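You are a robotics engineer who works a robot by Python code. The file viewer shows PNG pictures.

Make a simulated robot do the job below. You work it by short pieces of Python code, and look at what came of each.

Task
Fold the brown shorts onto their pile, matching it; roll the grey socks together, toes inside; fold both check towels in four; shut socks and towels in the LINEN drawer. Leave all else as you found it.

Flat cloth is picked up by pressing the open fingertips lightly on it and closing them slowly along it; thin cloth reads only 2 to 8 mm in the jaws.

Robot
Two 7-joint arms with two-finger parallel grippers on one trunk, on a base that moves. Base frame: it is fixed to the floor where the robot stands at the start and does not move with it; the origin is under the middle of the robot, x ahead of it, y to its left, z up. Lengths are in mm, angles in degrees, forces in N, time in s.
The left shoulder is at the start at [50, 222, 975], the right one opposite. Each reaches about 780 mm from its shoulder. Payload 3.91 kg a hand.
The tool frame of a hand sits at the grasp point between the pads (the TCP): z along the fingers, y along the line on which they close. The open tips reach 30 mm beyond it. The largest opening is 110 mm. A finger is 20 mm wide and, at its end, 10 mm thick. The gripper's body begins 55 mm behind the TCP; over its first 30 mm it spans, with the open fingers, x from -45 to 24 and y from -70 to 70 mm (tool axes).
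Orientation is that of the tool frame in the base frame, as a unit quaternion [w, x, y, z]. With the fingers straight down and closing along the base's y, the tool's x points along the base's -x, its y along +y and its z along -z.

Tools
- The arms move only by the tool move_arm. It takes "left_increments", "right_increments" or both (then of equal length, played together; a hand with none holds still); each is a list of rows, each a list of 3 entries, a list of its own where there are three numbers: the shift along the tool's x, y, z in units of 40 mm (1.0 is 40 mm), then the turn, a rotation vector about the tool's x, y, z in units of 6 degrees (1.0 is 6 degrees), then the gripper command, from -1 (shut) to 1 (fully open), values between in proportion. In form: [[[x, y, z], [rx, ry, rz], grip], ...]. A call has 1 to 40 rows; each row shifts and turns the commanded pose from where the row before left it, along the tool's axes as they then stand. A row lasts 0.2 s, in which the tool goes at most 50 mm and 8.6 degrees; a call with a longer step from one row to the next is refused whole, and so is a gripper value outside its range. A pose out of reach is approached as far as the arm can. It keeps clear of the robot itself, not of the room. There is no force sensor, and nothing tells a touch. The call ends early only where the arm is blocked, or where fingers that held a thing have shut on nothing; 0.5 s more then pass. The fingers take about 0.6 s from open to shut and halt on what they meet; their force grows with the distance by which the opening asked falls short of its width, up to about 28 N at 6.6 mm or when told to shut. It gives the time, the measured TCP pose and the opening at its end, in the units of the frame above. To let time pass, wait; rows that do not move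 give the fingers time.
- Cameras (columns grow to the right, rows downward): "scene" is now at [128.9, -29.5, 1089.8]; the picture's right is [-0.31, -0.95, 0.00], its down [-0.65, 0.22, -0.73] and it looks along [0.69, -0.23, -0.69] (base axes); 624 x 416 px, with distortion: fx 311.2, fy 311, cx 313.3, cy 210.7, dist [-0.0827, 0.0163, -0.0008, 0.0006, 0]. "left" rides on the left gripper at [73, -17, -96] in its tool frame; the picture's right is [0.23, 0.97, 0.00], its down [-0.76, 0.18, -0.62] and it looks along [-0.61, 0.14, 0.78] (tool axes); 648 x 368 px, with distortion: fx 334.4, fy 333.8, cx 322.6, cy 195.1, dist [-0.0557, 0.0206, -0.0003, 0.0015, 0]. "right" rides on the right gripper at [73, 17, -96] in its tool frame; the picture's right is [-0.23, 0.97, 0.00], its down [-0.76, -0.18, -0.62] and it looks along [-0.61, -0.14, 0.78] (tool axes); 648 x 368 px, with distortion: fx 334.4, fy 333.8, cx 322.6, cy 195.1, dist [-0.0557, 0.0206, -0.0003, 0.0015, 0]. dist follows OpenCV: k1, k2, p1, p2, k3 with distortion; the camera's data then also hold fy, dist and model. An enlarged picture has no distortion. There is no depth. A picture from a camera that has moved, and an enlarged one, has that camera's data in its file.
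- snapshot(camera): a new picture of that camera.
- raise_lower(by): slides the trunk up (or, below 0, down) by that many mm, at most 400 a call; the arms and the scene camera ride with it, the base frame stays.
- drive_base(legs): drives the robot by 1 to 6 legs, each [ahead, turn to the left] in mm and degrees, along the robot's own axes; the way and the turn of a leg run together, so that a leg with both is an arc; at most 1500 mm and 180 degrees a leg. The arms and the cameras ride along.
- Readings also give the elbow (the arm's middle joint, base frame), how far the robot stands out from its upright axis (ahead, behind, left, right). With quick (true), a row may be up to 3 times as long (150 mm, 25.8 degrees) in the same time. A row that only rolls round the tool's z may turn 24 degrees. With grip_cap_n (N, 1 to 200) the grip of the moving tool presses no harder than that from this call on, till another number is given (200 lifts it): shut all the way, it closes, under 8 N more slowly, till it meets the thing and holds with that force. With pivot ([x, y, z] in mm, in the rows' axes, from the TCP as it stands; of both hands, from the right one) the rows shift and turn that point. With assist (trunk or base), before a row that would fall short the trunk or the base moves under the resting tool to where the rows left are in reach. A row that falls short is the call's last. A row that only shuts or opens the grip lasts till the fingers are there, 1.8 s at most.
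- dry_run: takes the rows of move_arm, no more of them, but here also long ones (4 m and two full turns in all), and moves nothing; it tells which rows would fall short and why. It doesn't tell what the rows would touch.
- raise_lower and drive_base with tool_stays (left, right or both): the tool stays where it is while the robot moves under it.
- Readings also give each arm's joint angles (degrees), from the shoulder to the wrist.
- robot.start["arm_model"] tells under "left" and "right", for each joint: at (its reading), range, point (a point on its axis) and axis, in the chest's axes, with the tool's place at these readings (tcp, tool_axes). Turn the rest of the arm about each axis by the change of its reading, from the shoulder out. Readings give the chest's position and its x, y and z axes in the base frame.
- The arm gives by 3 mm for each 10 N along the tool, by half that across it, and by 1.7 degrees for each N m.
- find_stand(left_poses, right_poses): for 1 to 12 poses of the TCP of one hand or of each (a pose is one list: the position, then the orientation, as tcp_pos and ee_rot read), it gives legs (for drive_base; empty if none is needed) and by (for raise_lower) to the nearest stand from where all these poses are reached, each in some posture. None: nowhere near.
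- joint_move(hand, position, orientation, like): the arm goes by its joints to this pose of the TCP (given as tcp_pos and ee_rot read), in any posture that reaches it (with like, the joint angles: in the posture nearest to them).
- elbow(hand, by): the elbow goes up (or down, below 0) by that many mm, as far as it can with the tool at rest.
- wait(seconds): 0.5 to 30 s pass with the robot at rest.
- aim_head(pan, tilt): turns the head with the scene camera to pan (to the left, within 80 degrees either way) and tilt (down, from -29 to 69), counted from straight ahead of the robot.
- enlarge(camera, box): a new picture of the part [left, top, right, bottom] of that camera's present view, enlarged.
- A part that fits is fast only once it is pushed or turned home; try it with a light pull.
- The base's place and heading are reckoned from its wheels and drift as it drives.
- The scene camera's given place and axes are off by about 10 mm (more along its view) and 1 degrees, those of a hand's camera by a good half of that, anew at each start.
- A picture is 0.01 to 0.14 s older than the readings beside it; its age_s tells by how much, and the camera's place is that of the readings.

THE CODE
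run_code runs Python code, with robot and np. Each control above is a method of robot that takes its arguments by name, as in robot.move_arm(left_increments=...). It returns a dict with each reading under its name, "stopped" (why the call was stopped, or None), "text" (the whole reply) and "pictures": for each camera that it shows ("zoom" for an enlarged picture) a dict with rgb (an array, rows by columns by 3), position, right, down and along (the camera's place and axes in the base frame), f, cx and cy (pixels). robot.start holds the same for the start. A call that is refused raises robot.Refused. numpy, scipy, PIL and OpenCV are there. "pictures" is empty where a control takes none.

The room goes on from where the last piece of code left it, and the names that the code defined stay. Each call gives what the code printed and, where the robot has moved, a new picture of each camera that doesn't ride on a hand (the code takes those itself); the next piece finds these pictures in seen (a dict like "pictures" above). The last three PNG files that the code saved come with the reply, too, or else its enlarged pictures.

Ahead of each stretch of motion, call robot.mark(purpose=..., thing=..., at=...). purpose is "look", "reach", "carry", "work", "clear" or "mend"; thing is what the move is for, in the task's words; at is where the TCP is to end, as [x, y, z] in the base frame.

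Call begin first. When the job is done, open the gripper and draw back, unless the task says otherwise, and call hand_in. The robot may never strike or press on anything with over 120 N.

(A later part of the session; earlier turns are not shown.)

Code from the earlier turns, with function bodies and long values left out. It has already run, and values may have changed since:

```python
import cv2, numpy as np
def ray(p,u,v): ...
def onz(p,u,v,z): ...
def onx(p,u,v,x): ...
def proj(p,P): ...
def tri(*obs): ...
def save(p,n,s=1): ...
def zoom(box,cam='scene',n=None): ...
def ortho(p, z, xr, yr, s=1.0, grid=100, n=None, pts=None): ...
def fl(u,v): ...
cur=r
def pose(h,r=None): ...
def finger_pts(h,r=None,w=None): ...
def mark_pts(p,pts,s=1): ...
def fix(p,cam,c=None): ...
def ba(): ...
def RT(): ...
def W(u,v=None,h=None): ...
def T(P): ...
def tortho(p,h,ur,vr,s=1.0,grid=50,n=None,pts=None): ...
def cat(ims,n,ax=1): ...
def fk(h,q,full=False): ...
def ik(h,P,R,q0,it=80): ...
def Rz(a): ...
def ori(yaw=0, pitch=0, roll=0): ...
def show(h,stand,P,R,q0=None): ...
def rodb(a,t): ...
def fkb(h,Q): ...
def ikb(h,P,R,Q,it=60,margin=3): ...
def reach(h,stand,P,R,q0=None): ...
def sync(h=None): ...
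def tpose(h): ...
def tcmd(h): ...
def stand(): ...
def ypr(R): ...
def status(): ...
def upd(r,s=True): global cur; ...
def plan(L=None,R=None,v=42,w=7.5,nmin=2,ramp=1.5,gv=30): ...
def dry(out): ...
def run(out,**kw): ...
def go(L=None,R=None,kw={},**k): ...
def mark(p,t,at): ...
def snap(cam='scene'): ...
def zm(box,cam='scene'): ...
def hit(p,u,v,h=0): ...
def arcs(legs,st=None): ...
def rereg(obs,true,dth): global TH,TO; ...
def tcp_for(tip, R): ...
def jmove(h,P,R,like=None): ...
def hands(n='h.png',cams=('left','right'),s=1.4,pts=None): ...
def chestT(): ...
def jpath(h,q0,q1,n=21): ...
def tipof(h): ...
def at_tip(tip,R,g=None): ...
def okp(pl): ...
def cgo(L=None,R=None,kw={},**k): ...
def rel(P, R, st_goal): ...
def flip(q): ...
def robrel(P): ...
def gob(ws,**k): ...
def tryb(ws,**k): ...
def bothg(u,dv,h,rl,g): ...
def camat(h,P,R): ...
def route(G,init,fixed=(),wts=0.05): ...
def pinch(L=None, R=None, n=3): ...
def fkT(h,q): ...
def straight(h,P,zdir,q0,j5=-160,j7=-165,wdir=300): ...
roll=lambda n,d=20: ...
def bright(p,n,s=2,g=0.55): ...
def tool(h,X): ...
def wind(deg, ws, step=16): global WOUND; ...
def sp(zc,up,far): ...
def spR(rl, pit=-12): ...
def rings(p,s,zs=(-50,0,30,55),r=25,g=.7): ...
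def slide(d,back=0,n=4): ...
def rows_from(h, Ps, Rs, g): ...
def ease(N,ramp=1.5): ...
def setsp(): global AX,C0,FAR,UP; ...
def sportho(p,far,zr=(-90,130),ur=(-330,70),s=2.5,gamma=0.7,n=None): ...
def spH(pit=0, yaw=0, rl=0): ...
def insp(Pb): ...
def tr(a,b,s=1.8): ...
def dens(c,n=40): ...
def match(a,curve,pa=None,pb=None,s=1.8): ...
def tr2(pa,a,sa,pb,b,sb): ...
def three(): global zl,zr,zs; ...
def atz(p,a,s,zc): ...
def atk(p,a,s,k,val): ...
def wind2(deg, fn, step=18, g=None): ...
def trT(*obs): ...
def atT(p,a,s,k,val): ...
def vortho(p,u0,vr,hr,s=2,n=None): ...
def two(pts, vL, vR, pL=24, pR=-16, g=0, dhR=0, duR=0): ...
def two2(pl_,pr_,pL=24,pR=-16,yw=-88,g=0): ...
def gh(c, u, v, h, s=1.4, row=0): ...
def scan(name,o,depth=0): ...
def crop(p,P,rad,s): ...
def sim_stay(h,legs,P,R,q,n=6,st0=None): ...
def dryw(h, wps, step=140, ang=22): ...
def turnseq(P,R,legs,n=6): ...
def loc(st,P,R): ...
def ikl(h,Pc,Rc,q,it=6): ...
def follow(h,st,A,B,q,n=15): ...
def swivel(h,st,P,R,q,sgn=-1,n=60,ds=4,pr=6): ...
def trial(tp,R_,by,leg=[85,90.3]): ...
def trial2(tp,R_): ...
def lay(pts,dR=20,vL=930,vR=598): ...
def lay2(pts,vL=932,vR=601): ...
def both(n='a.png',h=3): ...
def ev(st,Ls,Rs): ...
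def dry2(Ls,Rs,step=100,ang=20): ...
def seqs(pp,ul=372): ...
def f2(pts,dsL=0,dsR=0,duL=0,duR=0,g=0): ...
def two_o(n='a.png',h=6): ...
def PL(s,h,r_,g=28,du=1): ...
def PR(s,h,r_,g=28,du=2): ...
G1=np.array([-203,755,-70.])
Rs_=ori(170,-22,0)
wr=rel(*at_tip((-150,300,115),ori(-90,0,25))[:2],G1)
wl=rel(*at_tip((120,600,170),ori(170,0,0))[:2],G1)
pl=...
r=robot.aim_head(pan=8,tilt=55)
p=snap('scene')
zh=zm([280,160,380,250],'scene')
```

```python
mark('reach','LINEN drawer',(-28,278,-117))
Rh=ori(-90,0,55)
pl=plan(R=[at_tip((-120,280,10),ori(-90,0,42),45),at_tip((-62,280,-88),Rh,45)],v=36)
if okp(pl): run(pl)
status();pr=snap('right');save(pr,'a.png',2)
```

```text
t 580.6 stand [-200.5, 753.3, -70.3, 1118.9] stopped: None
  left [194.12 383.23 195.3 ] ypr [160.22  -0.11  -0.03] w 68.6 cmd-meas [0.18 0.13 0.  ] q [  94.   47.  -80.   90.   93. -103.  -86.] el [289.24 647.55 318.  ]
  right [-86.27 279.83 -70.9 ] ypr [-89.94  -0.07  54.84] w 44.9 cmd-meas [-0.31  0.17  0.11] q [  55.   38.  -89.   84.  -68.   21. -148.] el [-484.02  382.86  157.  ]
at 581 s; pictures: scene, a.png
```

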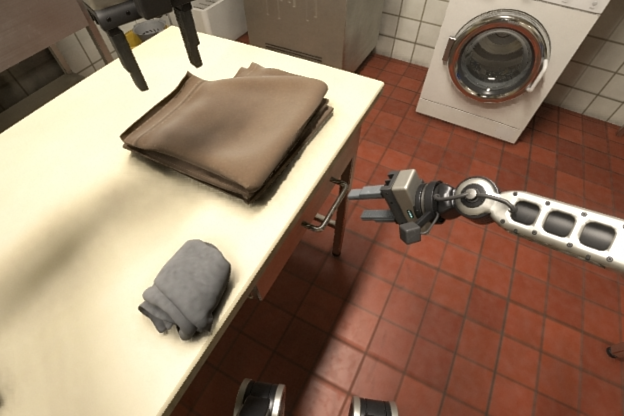

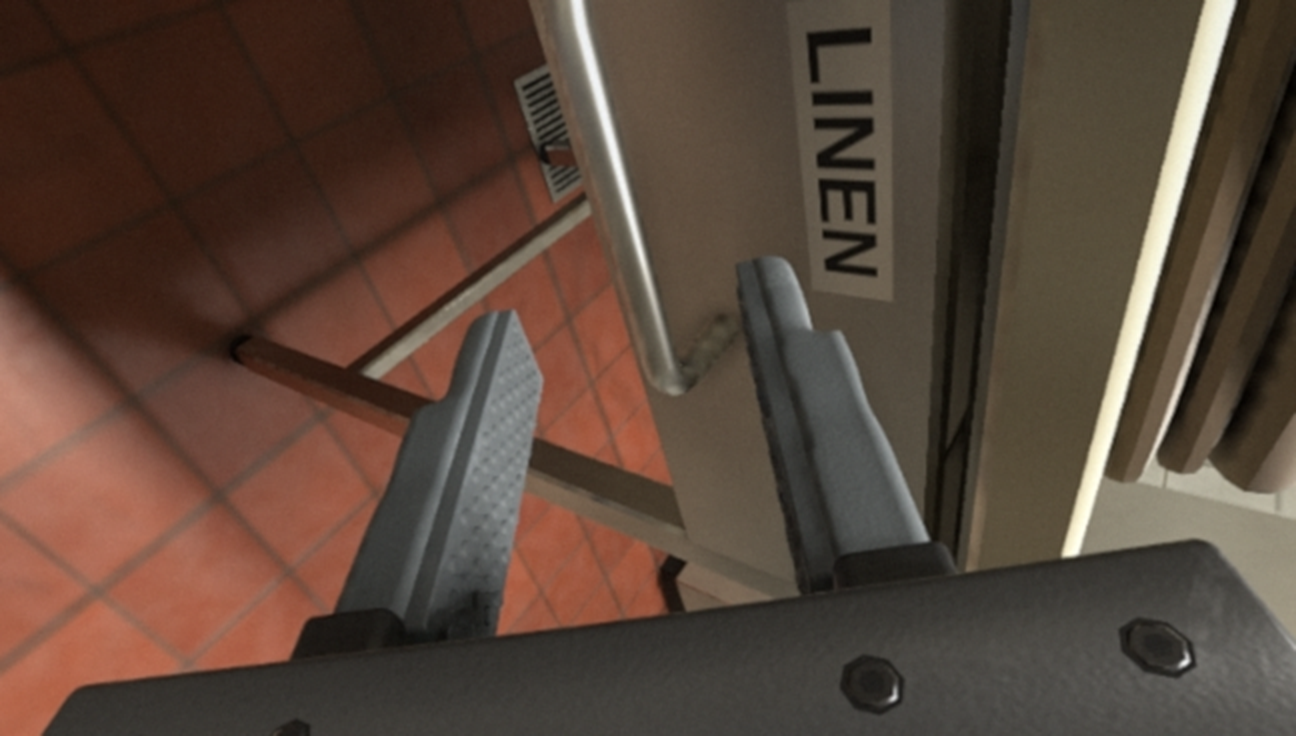

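```python
print('bend',trT((pr,670/2,380/2),(zh,768/2,238/2)),'foot',trT((pr,728/2,325/2),(zh,630/2,177/2)))
for v_ in (278,): 
    for px in ((570,30),(600,160),(635,280)): print([atT(pr,px,2,0,u) for u in(-22,-17,-12)])
print('front top edge',atT(pr,(938,300),2,0,18),'bottom edge',atT(pr,(640,400),2,0,18),'table edge',atT(pr,(1150,260),2,2,0))
```

```text
bend (array([ -16.7,  220.2, -122.3]), [0.6, 0.6]) foot (array([  19.6,  218.9, -121.1]), [0.0, 0.0])
[array([ -22.,  330., -121.]), array([ -17.,  329., -125.]), array([ -12.,  328., -130.])]
[array([ -22.,  298., -122.]), array([ -17.,  296., -127.]), array([ -12.,  294., -132.])]
[array([ -22.,  263., -121.]), array([ -17.,  259., -126.]), array([ -12.,  255., -130.])]
front top edge [ 18. 243. -48.] bottom edge [  18.  169. -174.] table edge [175. 174.   0.]
at 581 s; pictures: none, as the robot has not moved
```

```python
tg=np.array([-7,280,-131.])
go(R=[at_tip(tg-30*Rh[:,2],Rh,36),at_tip(tg,Rh,34)],v=20)
go(R=[(None,None,0)],gv=14,ramp=0.01);status()
mark('work','LINEN drawer',(-330,280,-114))
ok=go(R=[at_tip(tg+[-25,0,0],Rh,0)],v=8);status()
p=snap('scene');save(p,'a.png',2);pr=snap('right');save(pr,'b.png',1.5)
```

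```text
t 583.3 stand [-200.6, 753.3, -70.3, 1118.9] stopped: None
  left [193.94 383.1  195.3 ] ypr [160.22  -0.11  -0.03] w 68.6 cmd-meas [0.36 0.27 0.  ] q [  94.   47.  -80.   90.   93. -103.  -86.] el [288.25 647.38 318.  ]
  right [ -32.38  280.22 -114.2 ] ypr [-89.49   0.44  54.79] w 14.9 cmd-meas [ 0.8  -0.22  0.41] q [  50.   25.  -85.   68.  -67.   22. -155.] el [-422.48  390.93  122.  ]
t 584.6 stand [-200.5, 753.3, -70.3, 1118.9] stopped: None
  left [194.37 382.97 195.1 ] ypr [160.22  -0.11  -0.03] w 68.6 cmd-meas [-0.07  0.39  0.2 ] q [  94.   47.  -80.   90.   93. -103.  -86.] el [289.24 647.55 318.  ]
  right [ -55.13  280.18 -114.3 ] ypr [-89.32   0.61  54.91] w 14.9 cmd-meas [-1.44 -0.18  0.51] q [  49.   29.  -84.   72.  -66.   22. -157.] el [-443.4   394.26  122.  ]
at 585 s; pictures: scene, a.png, b.png
```

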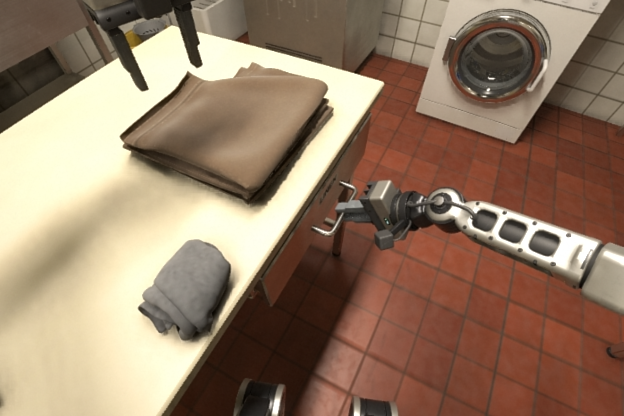

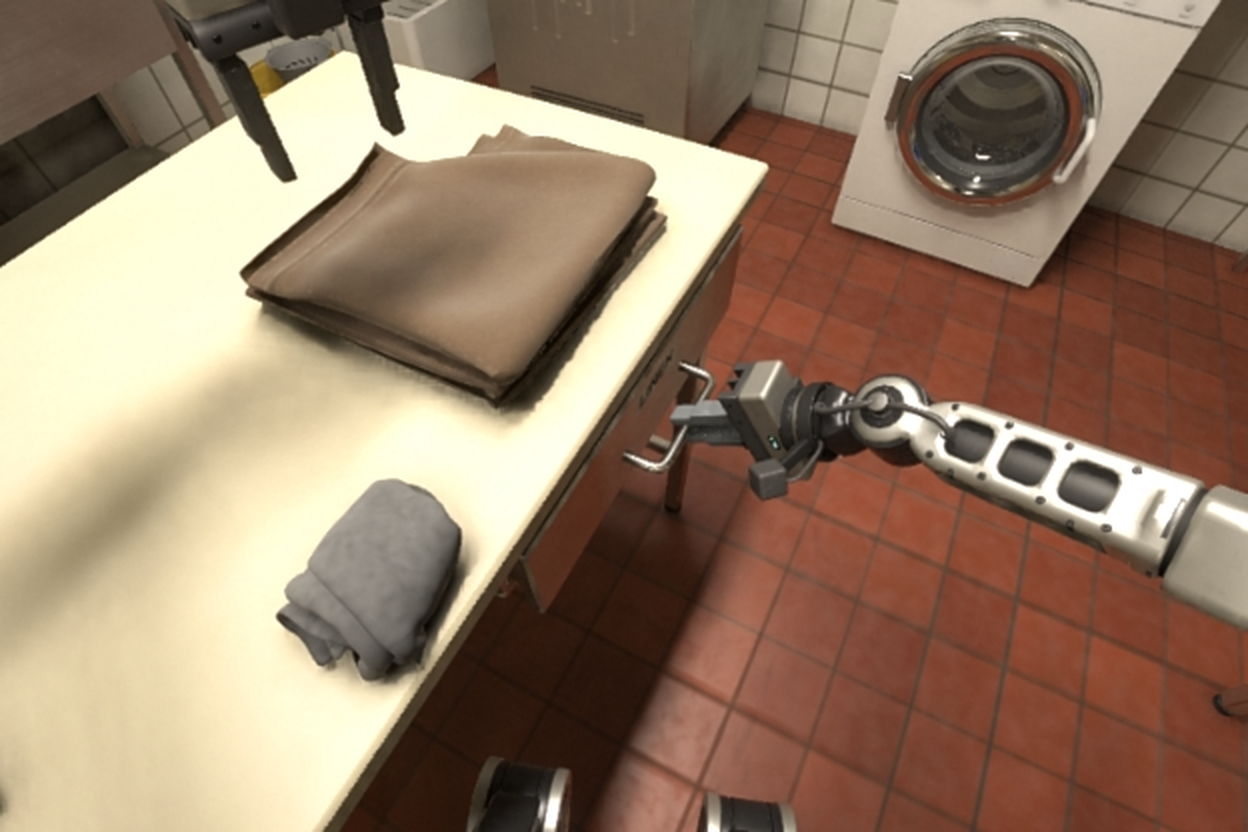

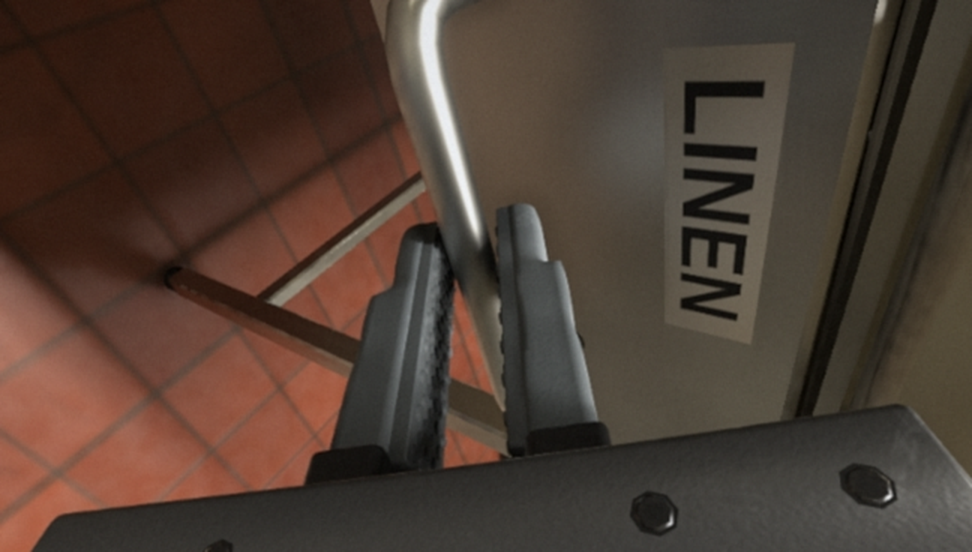

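```python
pl=plan(R=[at_tip(tg+[-270,-1.5,0],ori(-90,0,52),0)],v=26,ramp=2.5)
if okp(pl): run(pl)
status();p=snap('scene');save(p,'a.png',2)
```

```text
t 587.4 stand [-200.6, 753.3, -70.3, 1119.2] stopped: None
  left [194.13 383.13 194.8 ] ypr [160.22  -0.11  -0.03] w 68.6 cmd-meas [0.16 0.23 0.5 ] q [  94.   47.  -80.   90.   93. -103.  -86.] el [289.24 647.55 318.  ]
  right [-300.59  278.2  -113.3 ] ypr [-89.57   0.07  52.22] w 14.9 cmd-meas [-0.05  0.3   0.77] q [   5.   45.  -20.   84.  -81.   59. -173.] el [-574.74  525.     85.  ]
at 587 s; pictures: scene, a.png
```

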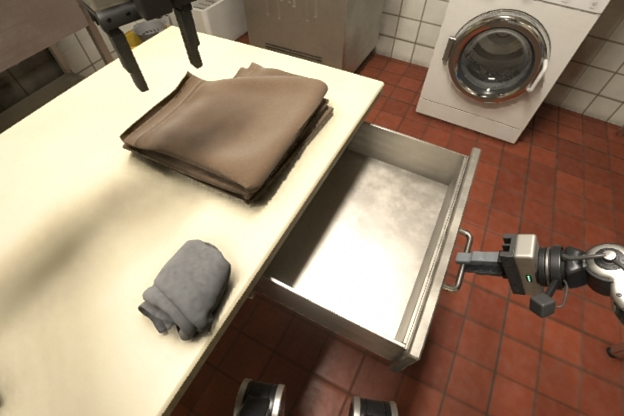

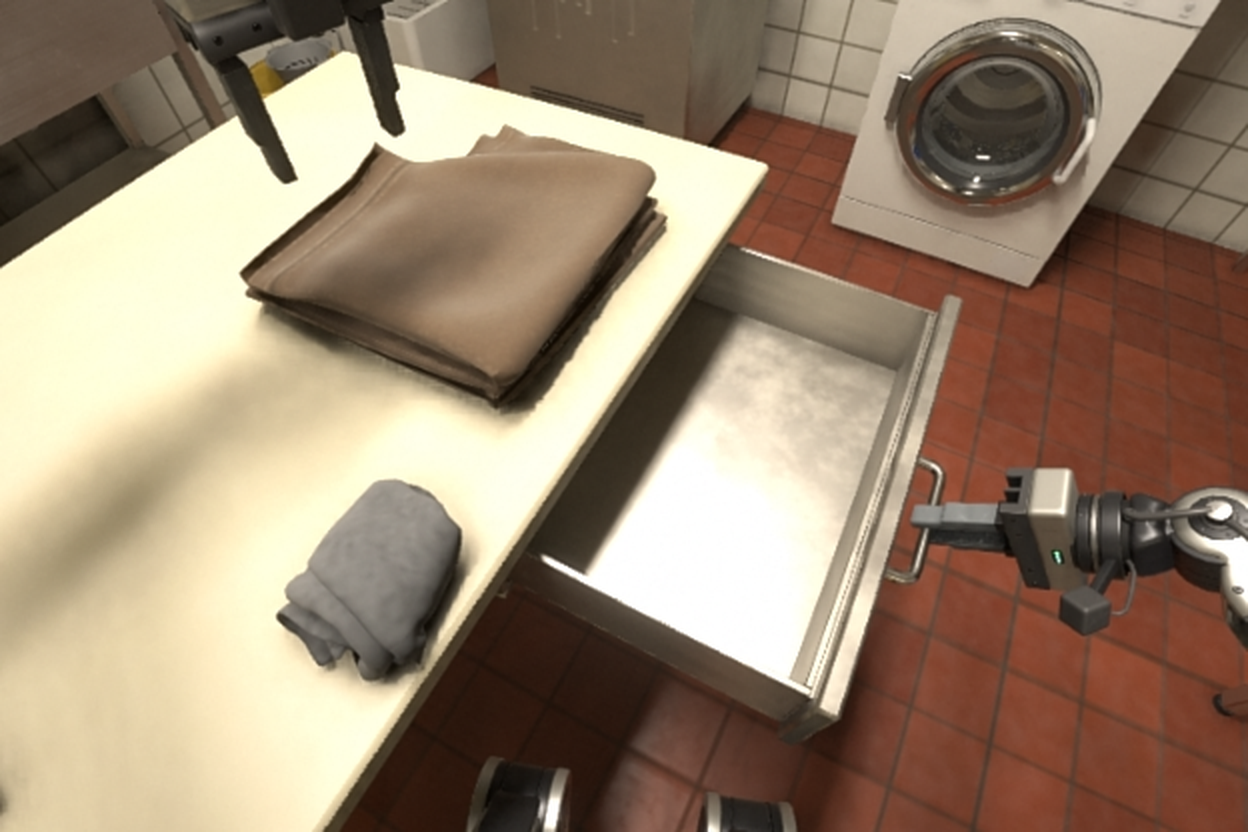

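```python
zs=zm([120,225,250,350],'scene');save(zs,'b.png',2)
zd=zm([250,110,490,380],'scene');save(zd,'a.png',2)
# floor height from the vertical far-right corner edge, rim height from the known front
for hh in (-55,-62,-70): print('rim',hh,atT(p,(932,314),2,2,hh),atT(p,(808,690),2,2,hh),atT(p,(545,558),2,2,hh),atT(p,(745,250),2,2,hh))
for hh in (-155,-162,-170): print('floor',hh,atT(p,(896,370),2,2,hh),atT(p,(745,316),2,2,hh),atT(p,(790,677),2,2,hh))
print('front top',atT(p,(960,299),2,2,-48),atT(p,(836,714),2,2,-48))
```

```text
rim -55 [-221.   85.  -55.] [-223.  491.  -55.] [-12. 493. -55.] [-14.  87. -55.]
rim -62 [-222.   77.  -62.] [-224.  489.  -62.] [-10. 491. -62.] [-12.  79. -62.]
rim -70 [-223.   67.  -70.] [-226.  487.  -70.] [ -8. 489. -70.] [-10.  69. -70.]
floor -155 [-217.   78. -155.] [ -29.   82. -155.] [-222.  458. -155.]
floor -162 [-217.   71. -162.] [ -28.   75. -162.] [-222.  456. -162.]
floor -170 [-218.   63. -170.] [ -26.   67. -170.] [-223.  453. -170.]
front top [-241.   57.  -48.] [-244.  500.  -48.]
at 587 s; pictures: b.png, a.png
```

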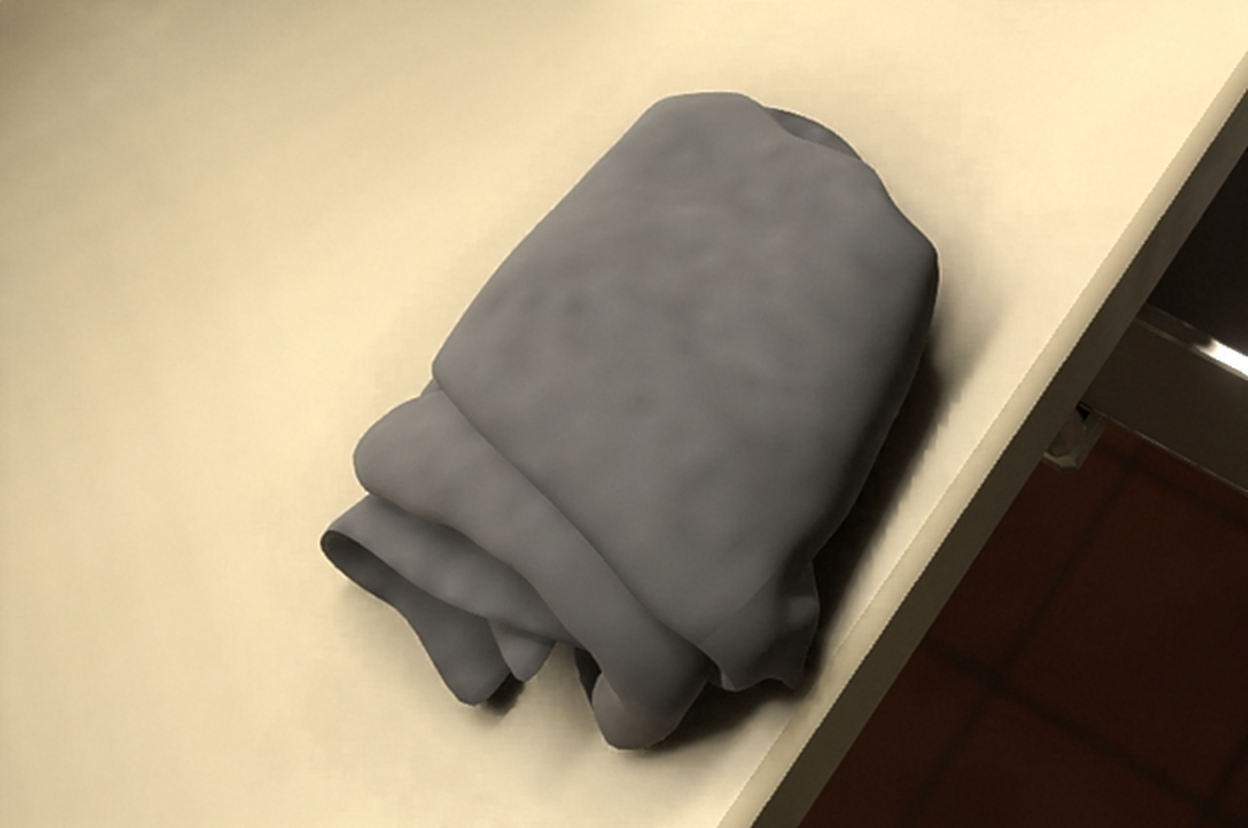

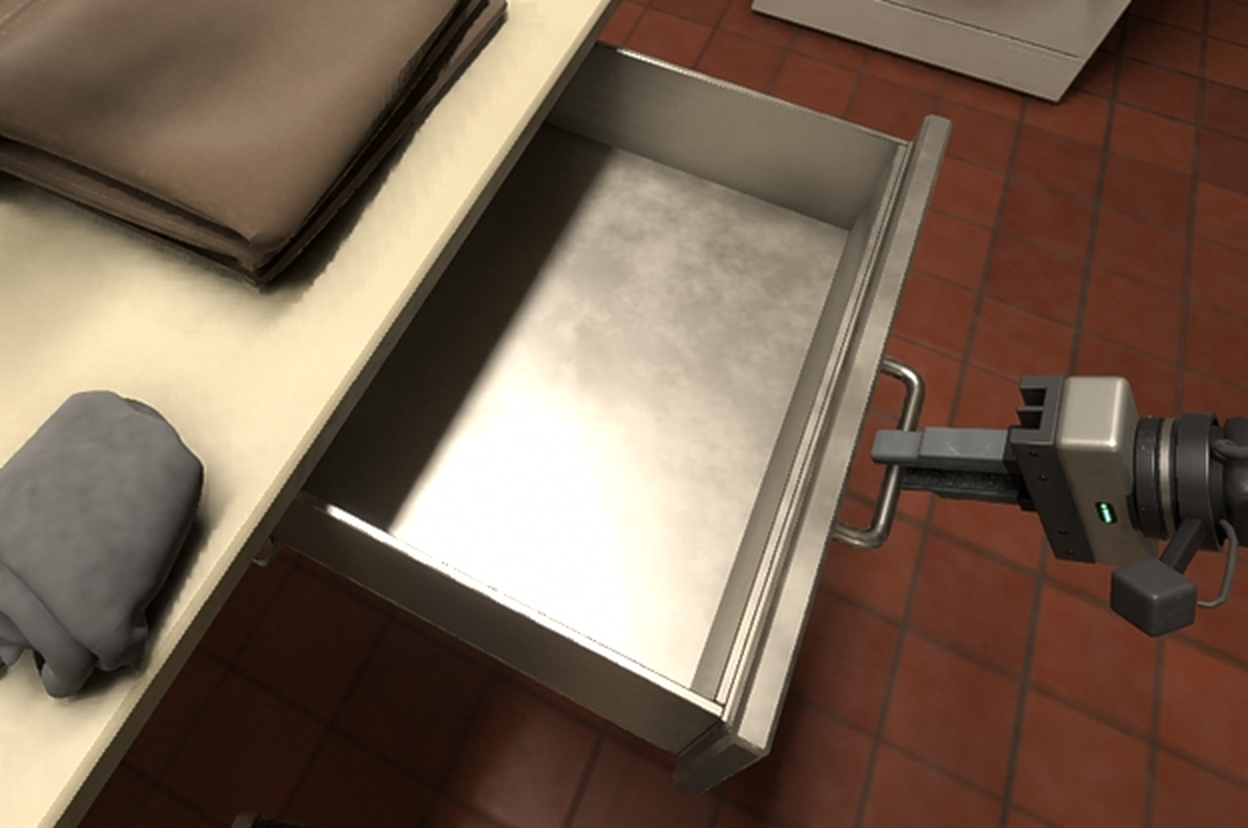

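```python
bar=tg-14*Rh[:,2]
for d,rl in ((287,48),(304,45),(321,42),(338,40)):
    R_=ori(-90,0,rl);pl=plan(R=[at_tip(bar+[-d,-2,0]+14*R_[:,2],R_,0)],v=10,ramp=0.01)
    if not okp(pl): break
    ok=run(pl);e=tcmd('right')[0]-tpose('right')[0];print(d,e.round(1),cur['right_width'])
    if not ok or e[0]<-4: break
status();p=snap('scene');save(p,'a.png',2)
```

```text
287 [-1.3 -0.2 -0.1] 14.9
304 [-1.3 -0.1 -0.6] 14.9
321 [-1.6 -0.1 -0.9] 14.9
338 [-1.2  0.2 -1.1] 14.9
t 590.5 stand [-200.6, 753.4, -70.3, 1119.2] stopped: None
  left [194.08 383.43 195.3 ] ypr [160.22  -0.11  -0.03] w 68.6 cmd-meas [ 0.21 -0.06  0.  ] q [  94.   47.  -80.   90.   93. -103.  -86.] el [289.24 647.55 318.  ]
  right [-365.56  277.85 -109.6 ] ypr [-89.63   0.42  40.47] w 14.9 cmd-meas [-1.19  0.15 -1.11] q [   2.   55.  -20.   88.  -85.   59. -167.] el [-611.23  524.5   122.  ]
at 590 s; pictures: scene, a.png
```

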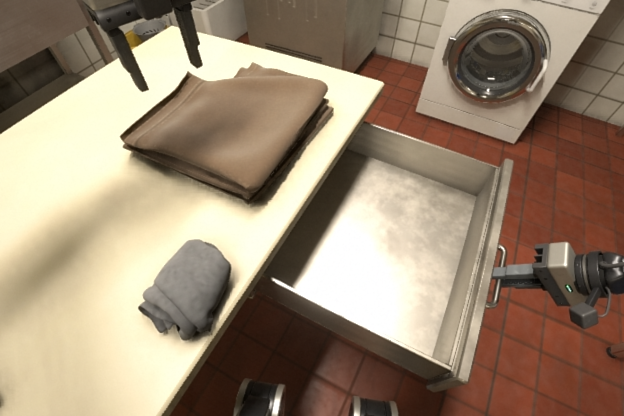

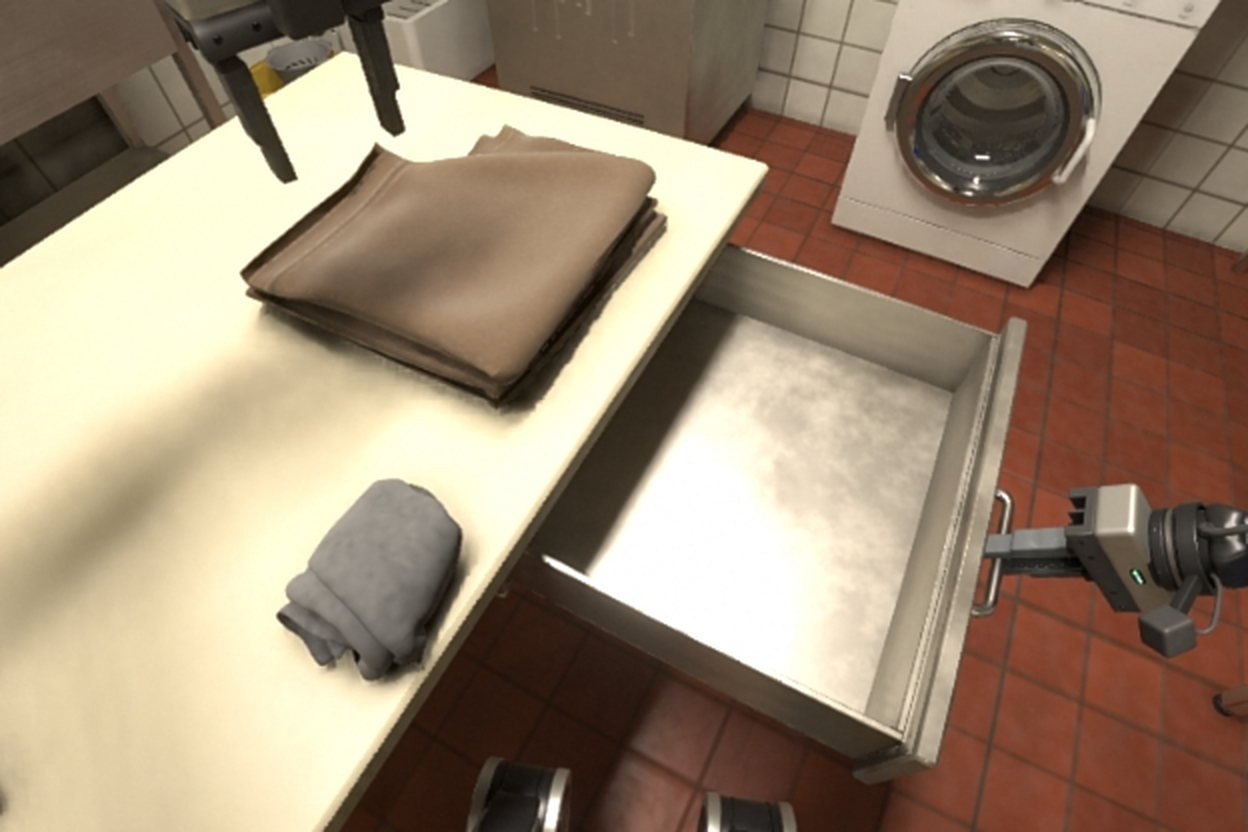

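```python
R40=ori(-90,0,40);t0=tipof('right')
seqR=[at_tip(t0-45*R40[:,2],R40,36),at_tip((-330,340,20),ori(-90,0,25),60),at_tip((-60,520,140),ori(-90,0,8),100),at_tip((56,570,90),ori(-90,0,0),108),at_tip((56,570,4),ori(-90,0,0),108),
      at_tip((40,560,110),ori(-90,0,0),50),at_tip((-140,350,60),ori(-140,0,5),50),at_tip((-170,150,-60),ori(-180,0,22),50),at_tip((-170,140,-152),ori(-180,0,25),50)]
print(dryw('right',seqR))
for b in seqR[3:5]+seqR[-1:]: show('right',stand(),b[0],b[1],np.array([100,10,-100,100,-80,70,-90]))
seqL=[at_tip((56,570,110),ori(272,-15,0),108),at_tip((56,570,4),ori(272,-15,0),108),at_tip((40,560,110),ori(272,-15,0),50),at_tip((-120,350,60),ori(225,0,5),50),at_tip((-130,150,-60),ori(182,12,26),50),at_tip((-130,140,-152),ori(182,12,28),50)]
print(dryw('left',seqL))
for b in seqL[:2]+seqL[-1:]: show('left',stand(),b[0],b[1],np.array([80,40,-80,100,90,-80,-50]))
```

```text
([1, 3, 6, 7, 8, 9, 12, 14, 15], 'every row is in reach')
right [ 56. 570. 120.] q [ 97. -20. -93.  87. -83.  85. -54.] err 0 0 sh [-393.  631.  299.] el [-188.  417.  330.] wr [ 56. 570. 310.]
right [ 56. 570.  34.] q [ 80. -20. -97.  85. -99.  86. -54.] err 0 0 sh [-393.  631.  299.] el [-189.  419.  249.] wr [ 56. 570. 224.]
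right [-170.    152.68 -124.81] q [  68.   22. -104.   63. -128.   54.   -9.] err 0 0 sh [-393.  631.  299.] el [-391.  354.  188.] wr [-170.  233.   47.]
([6, 7, 8, 11, 14, 15], 'left hand would fall short: row 15 (row 15: joint 2 at its end (1 is at the shoulder); short by 49.0 mm and 1.0 degrees; the last pose is in reach with the trunk moved by -100.0 mm; with assist the robot looks for a place from which the rows are in reach)')
left [ 56.27 562.24 138.98] q [103.  51. -99. 133. 110. -93.  63.] err 0 0 sh [ 25. 781. 299.] el [299. 671. 342.] wr [ 58. 513. 323.]
left [ 56.27 562.24  32.98] q [ 80.  51. -98. 130.  88. -89.  62.] err 0 0 sh [ 25. 781. 299.] el [298. 667. 261.] wr [ 58. 513. 217.]
left [-124.25  153.99 -126.09] q [  62.  -19. -105.   20.   84.  -32.  -67.] err 26 1 sh [ 25. 781. 299.] el [  1. 516. 166.] wr [-84. 272.  37.]
at 590 s; pictures: scene
```

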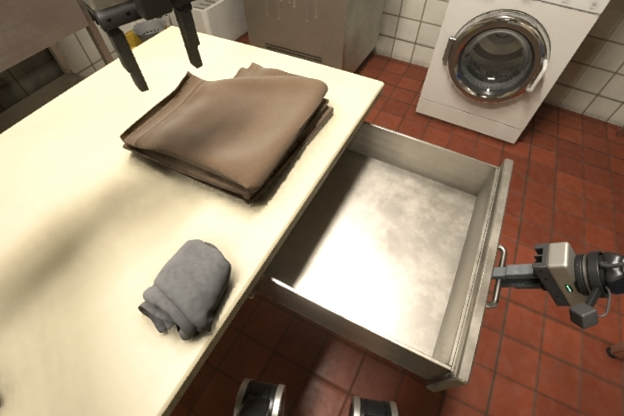

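```python
mark('clear','LINEN drawer',(-400,278,-70))
go(R=[(None,None,34)],gv=20,ramp=0.01,nmin=2)
mark('reach','grey socks',(54,570,38))
Rk=ori(-87,0,5)
pl=plan(R=[at_tip(t0-40*R40[:,2],R40,36),at_tip((-365,300,-10),ori(-90,0,30),50),at_tip((-220,410,90),ori(-90,0,18),80),at_tip((-30,535,125),ori(-88,0,9),104),at_tip((48,568,85),Rk,109)],v=[22,35,42,42,35])
if okp(pl): run(pl)
status();ps=hands('a.png',['right'],2)
tortho(snap('right'),25,(-30,150),(470,680),4,20,n='b.png')
```

```text
t 595.5 stand [-200.6, 753.3, -70.3, 1121.2] stopped: None
  left [194.12 383.23 195.3 ] ypr [160.22  -0.11  -0.03] w 68.6 cmd-meas [0.18 0.13 0.  ] q [  94.   47.  -80.   90.   93. -103.  -86.] el [289.24 647.55 319.  ]
  right [ 45.48 567.54 115.1 ] ypr [-86.9    0.1    4.96] w 109.2 cmd-meas [-0.09  0.32 -0.21] q [  82.  -16.  -84.   94. -100.   95.  -54.] el [-205.12  402.76  264.  ]
at 596 s; pictures: scene, a.png, b.png
```

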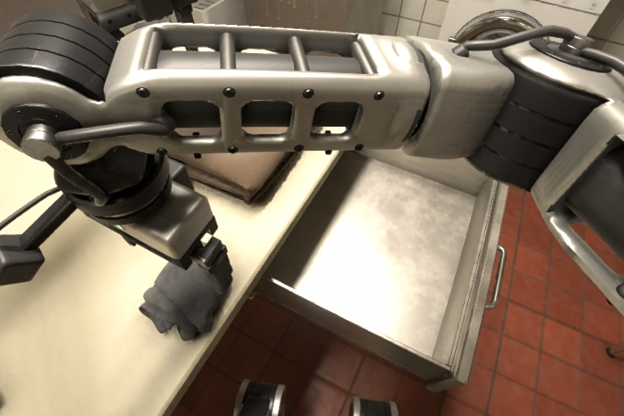

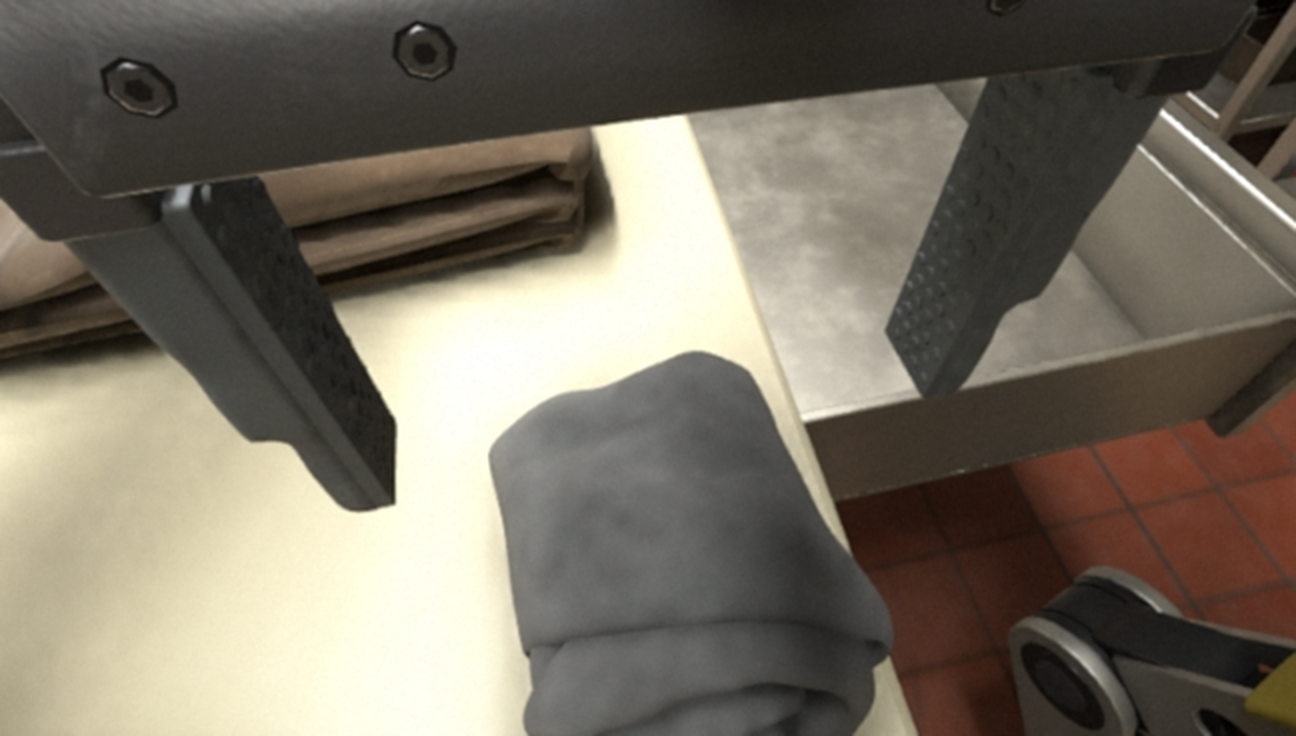

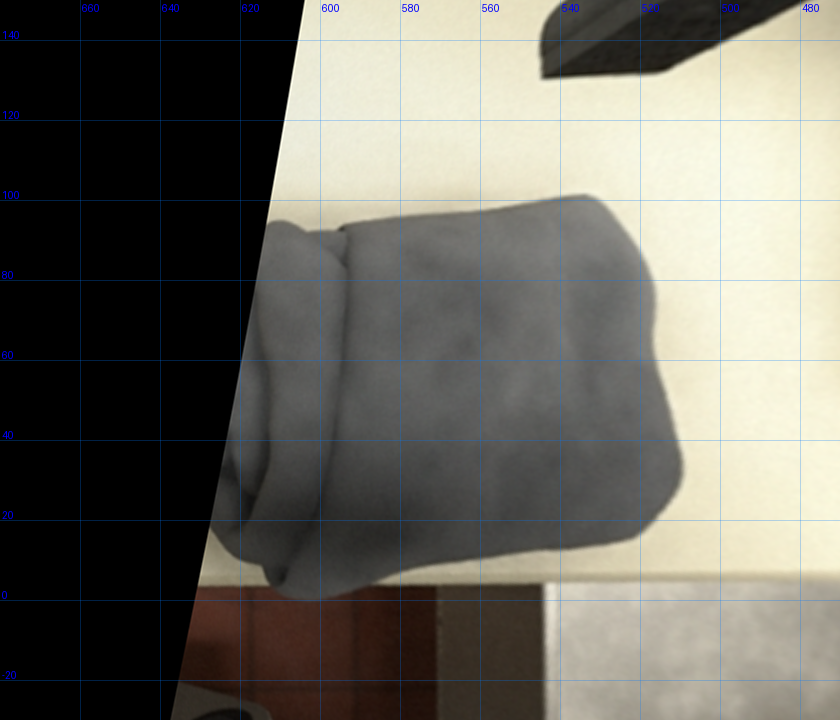

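```python
Rk=ori(-85,0,5)
pl=plan(R=[at_tip((51,572,50),Rk,109),at_tip((52,572,8.5),Rk,109)],v=22)
if okp(pl): run(pl)
go(R=[(None,None,46)],gv=11,ramp=0.01);status();ps=hands('a.png',['right'],2)
mark('carry','grey socks',(-170,150,-120))
ok=go(R=[at_tip((50,571,45),Rk,46)],v=14);status();ps=hands('b.png',['right'],2)
z=zm([110,215,260,350],'scene');save(z,'c.png',2)
```

```text
t 603.7 stand [-200.5, 753.3, -70.3, 1119.2] stopped: None
  left [194.12 383.23 195.3 ] ypr [160.22  -0.11  -0.03] w 68.6 cmd-meas [0.18 0.13 0.  ] q [  94.   47.  -80.   90.   93. -103.  -86.] el [289.25 647.46 318.  ]
  right [ 49.23 572.08  39.8 ] ypr [-85.19   0.08   5.2 ] w 45.5 cmd-meas [ 0.16 -0.31 -1.41] q [  75.  -16.  -93.   92. -107.   87.  -57.] el [-207.52  410.46  226.  ]
t 605.0 stand [-200.5, 753.3, -70.3, 1119.2] stopped: None
  left [194.12 383.23 195.3 ] ypr [160.22  -0.11  -0.03] w 68.6 cmd-meas [0.18 0.13 0.  ] q [  94.   47.  -80.   90.   93. -103.  -86.] el [289.25 647.46 318.  ]
  right [ 47.11 570.89  75.7 ] ypr [-85.19   0.08   5.2 ] w 45.2 cmd-meas [ 0.28 -0.11 -0.81] q [  78.  -16.  -89.   93. -104.   91.  -56.] el [-206.63  405.54  243.  ]
at 605 s; pictures: scene, a.png, b.png, c.png
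```

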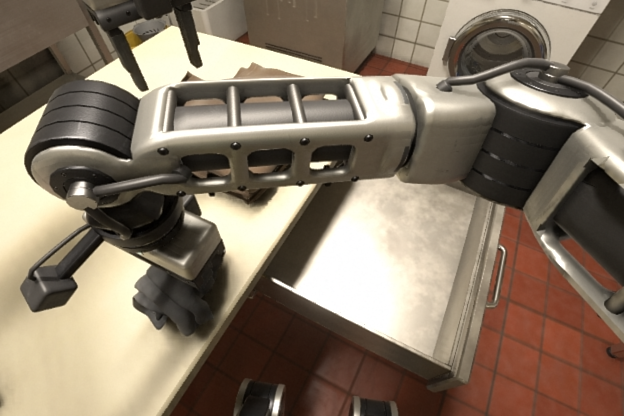

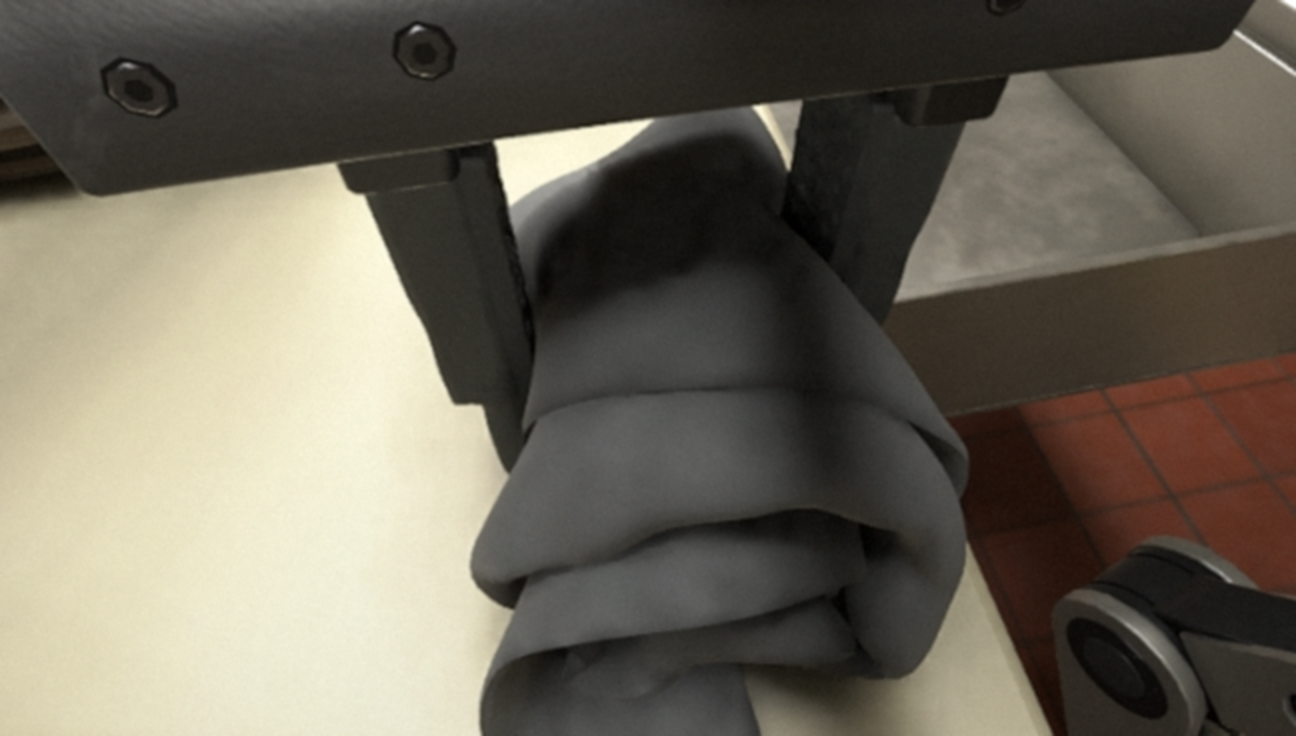

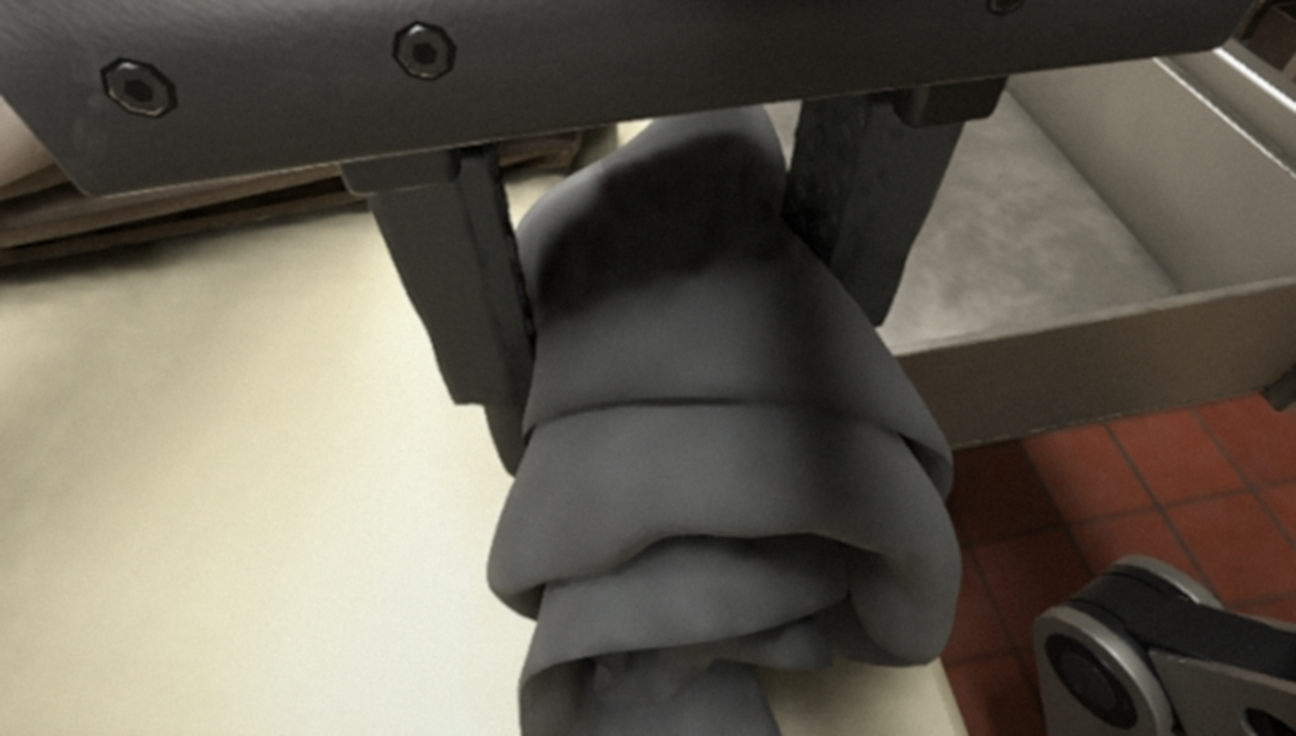

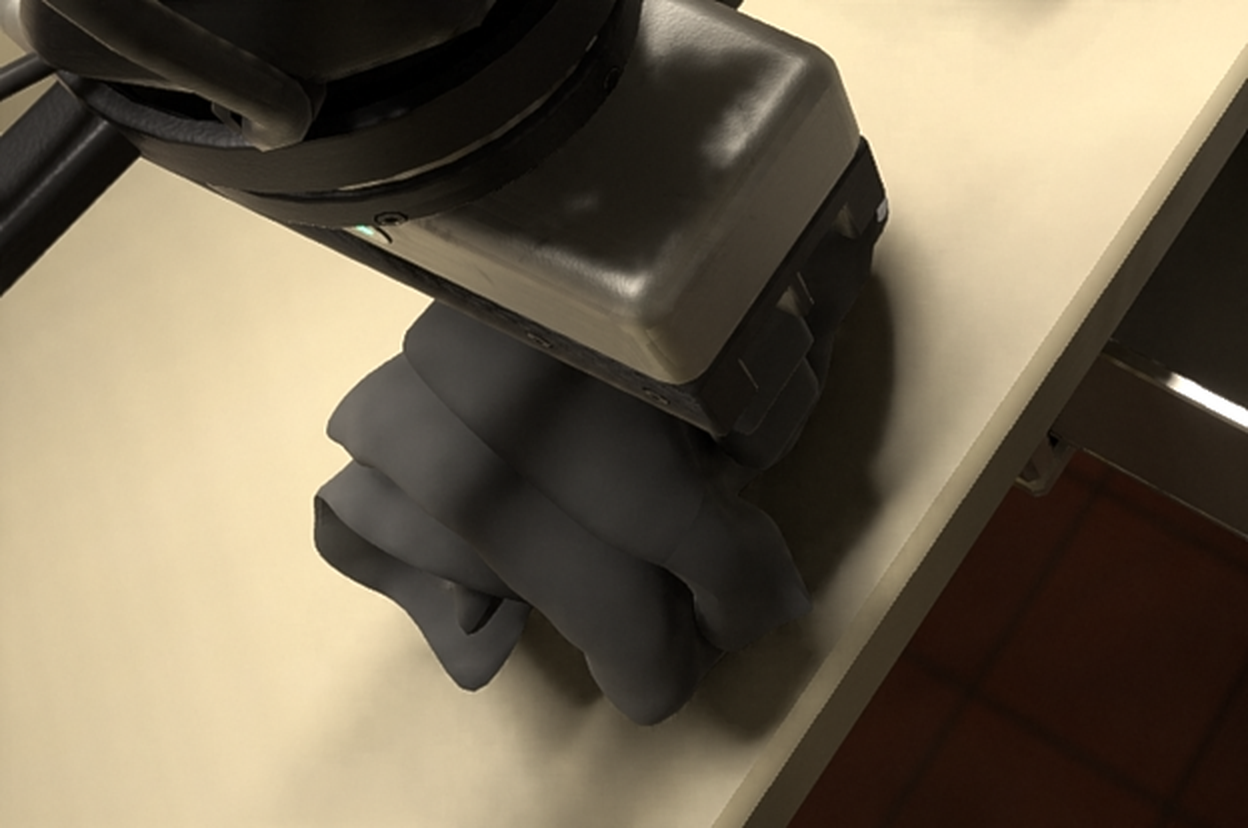

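```python
Rp=ori(-177,0,22)
pl=plan(R=[at_tip((35,540,80),ori(-92,0,5),39),at_tip((-50,440,70),ori(-118,0,7),39),at_tip((-150,270,10),ori(-155,0,14),39),at_tip((-185,155,-75),ori(-175,0,20),39),at_tip((-188,140,-128),Rp,39)],v=[22,30,32,30,22],w=6,ramp=2)
if okp(pl): run(pl)
status();p=snap('scene');save(p,'a.png',2);pr=snap('right');save(pr,'b.png',2)
```

```text
t 610.2 stand [-200.5, 753.3, -70.3, 1118.8] stopped: None
  left [194.02 383.21 195.3 ] ypr [160.22  -0.11  -0.03] w 68.6 cmd-meas [0.28 0.15 0.  ] q [  94.   47.  -80.   90.   93. -103.  -86.] el [289.25 647.46 318.  ]
  right [-189.07  151.41  -99.8 ] ypr [-176.78   -0.08   22.05] w 37.6 cmd-meas [ 0.49 -0.19 -0.38] q [  61.   28.  -85.   69. -132.   63.  -22.] el [-427.69  363.57  169.  ]
at 611 s; pictures: scene, a.png, b.png
```

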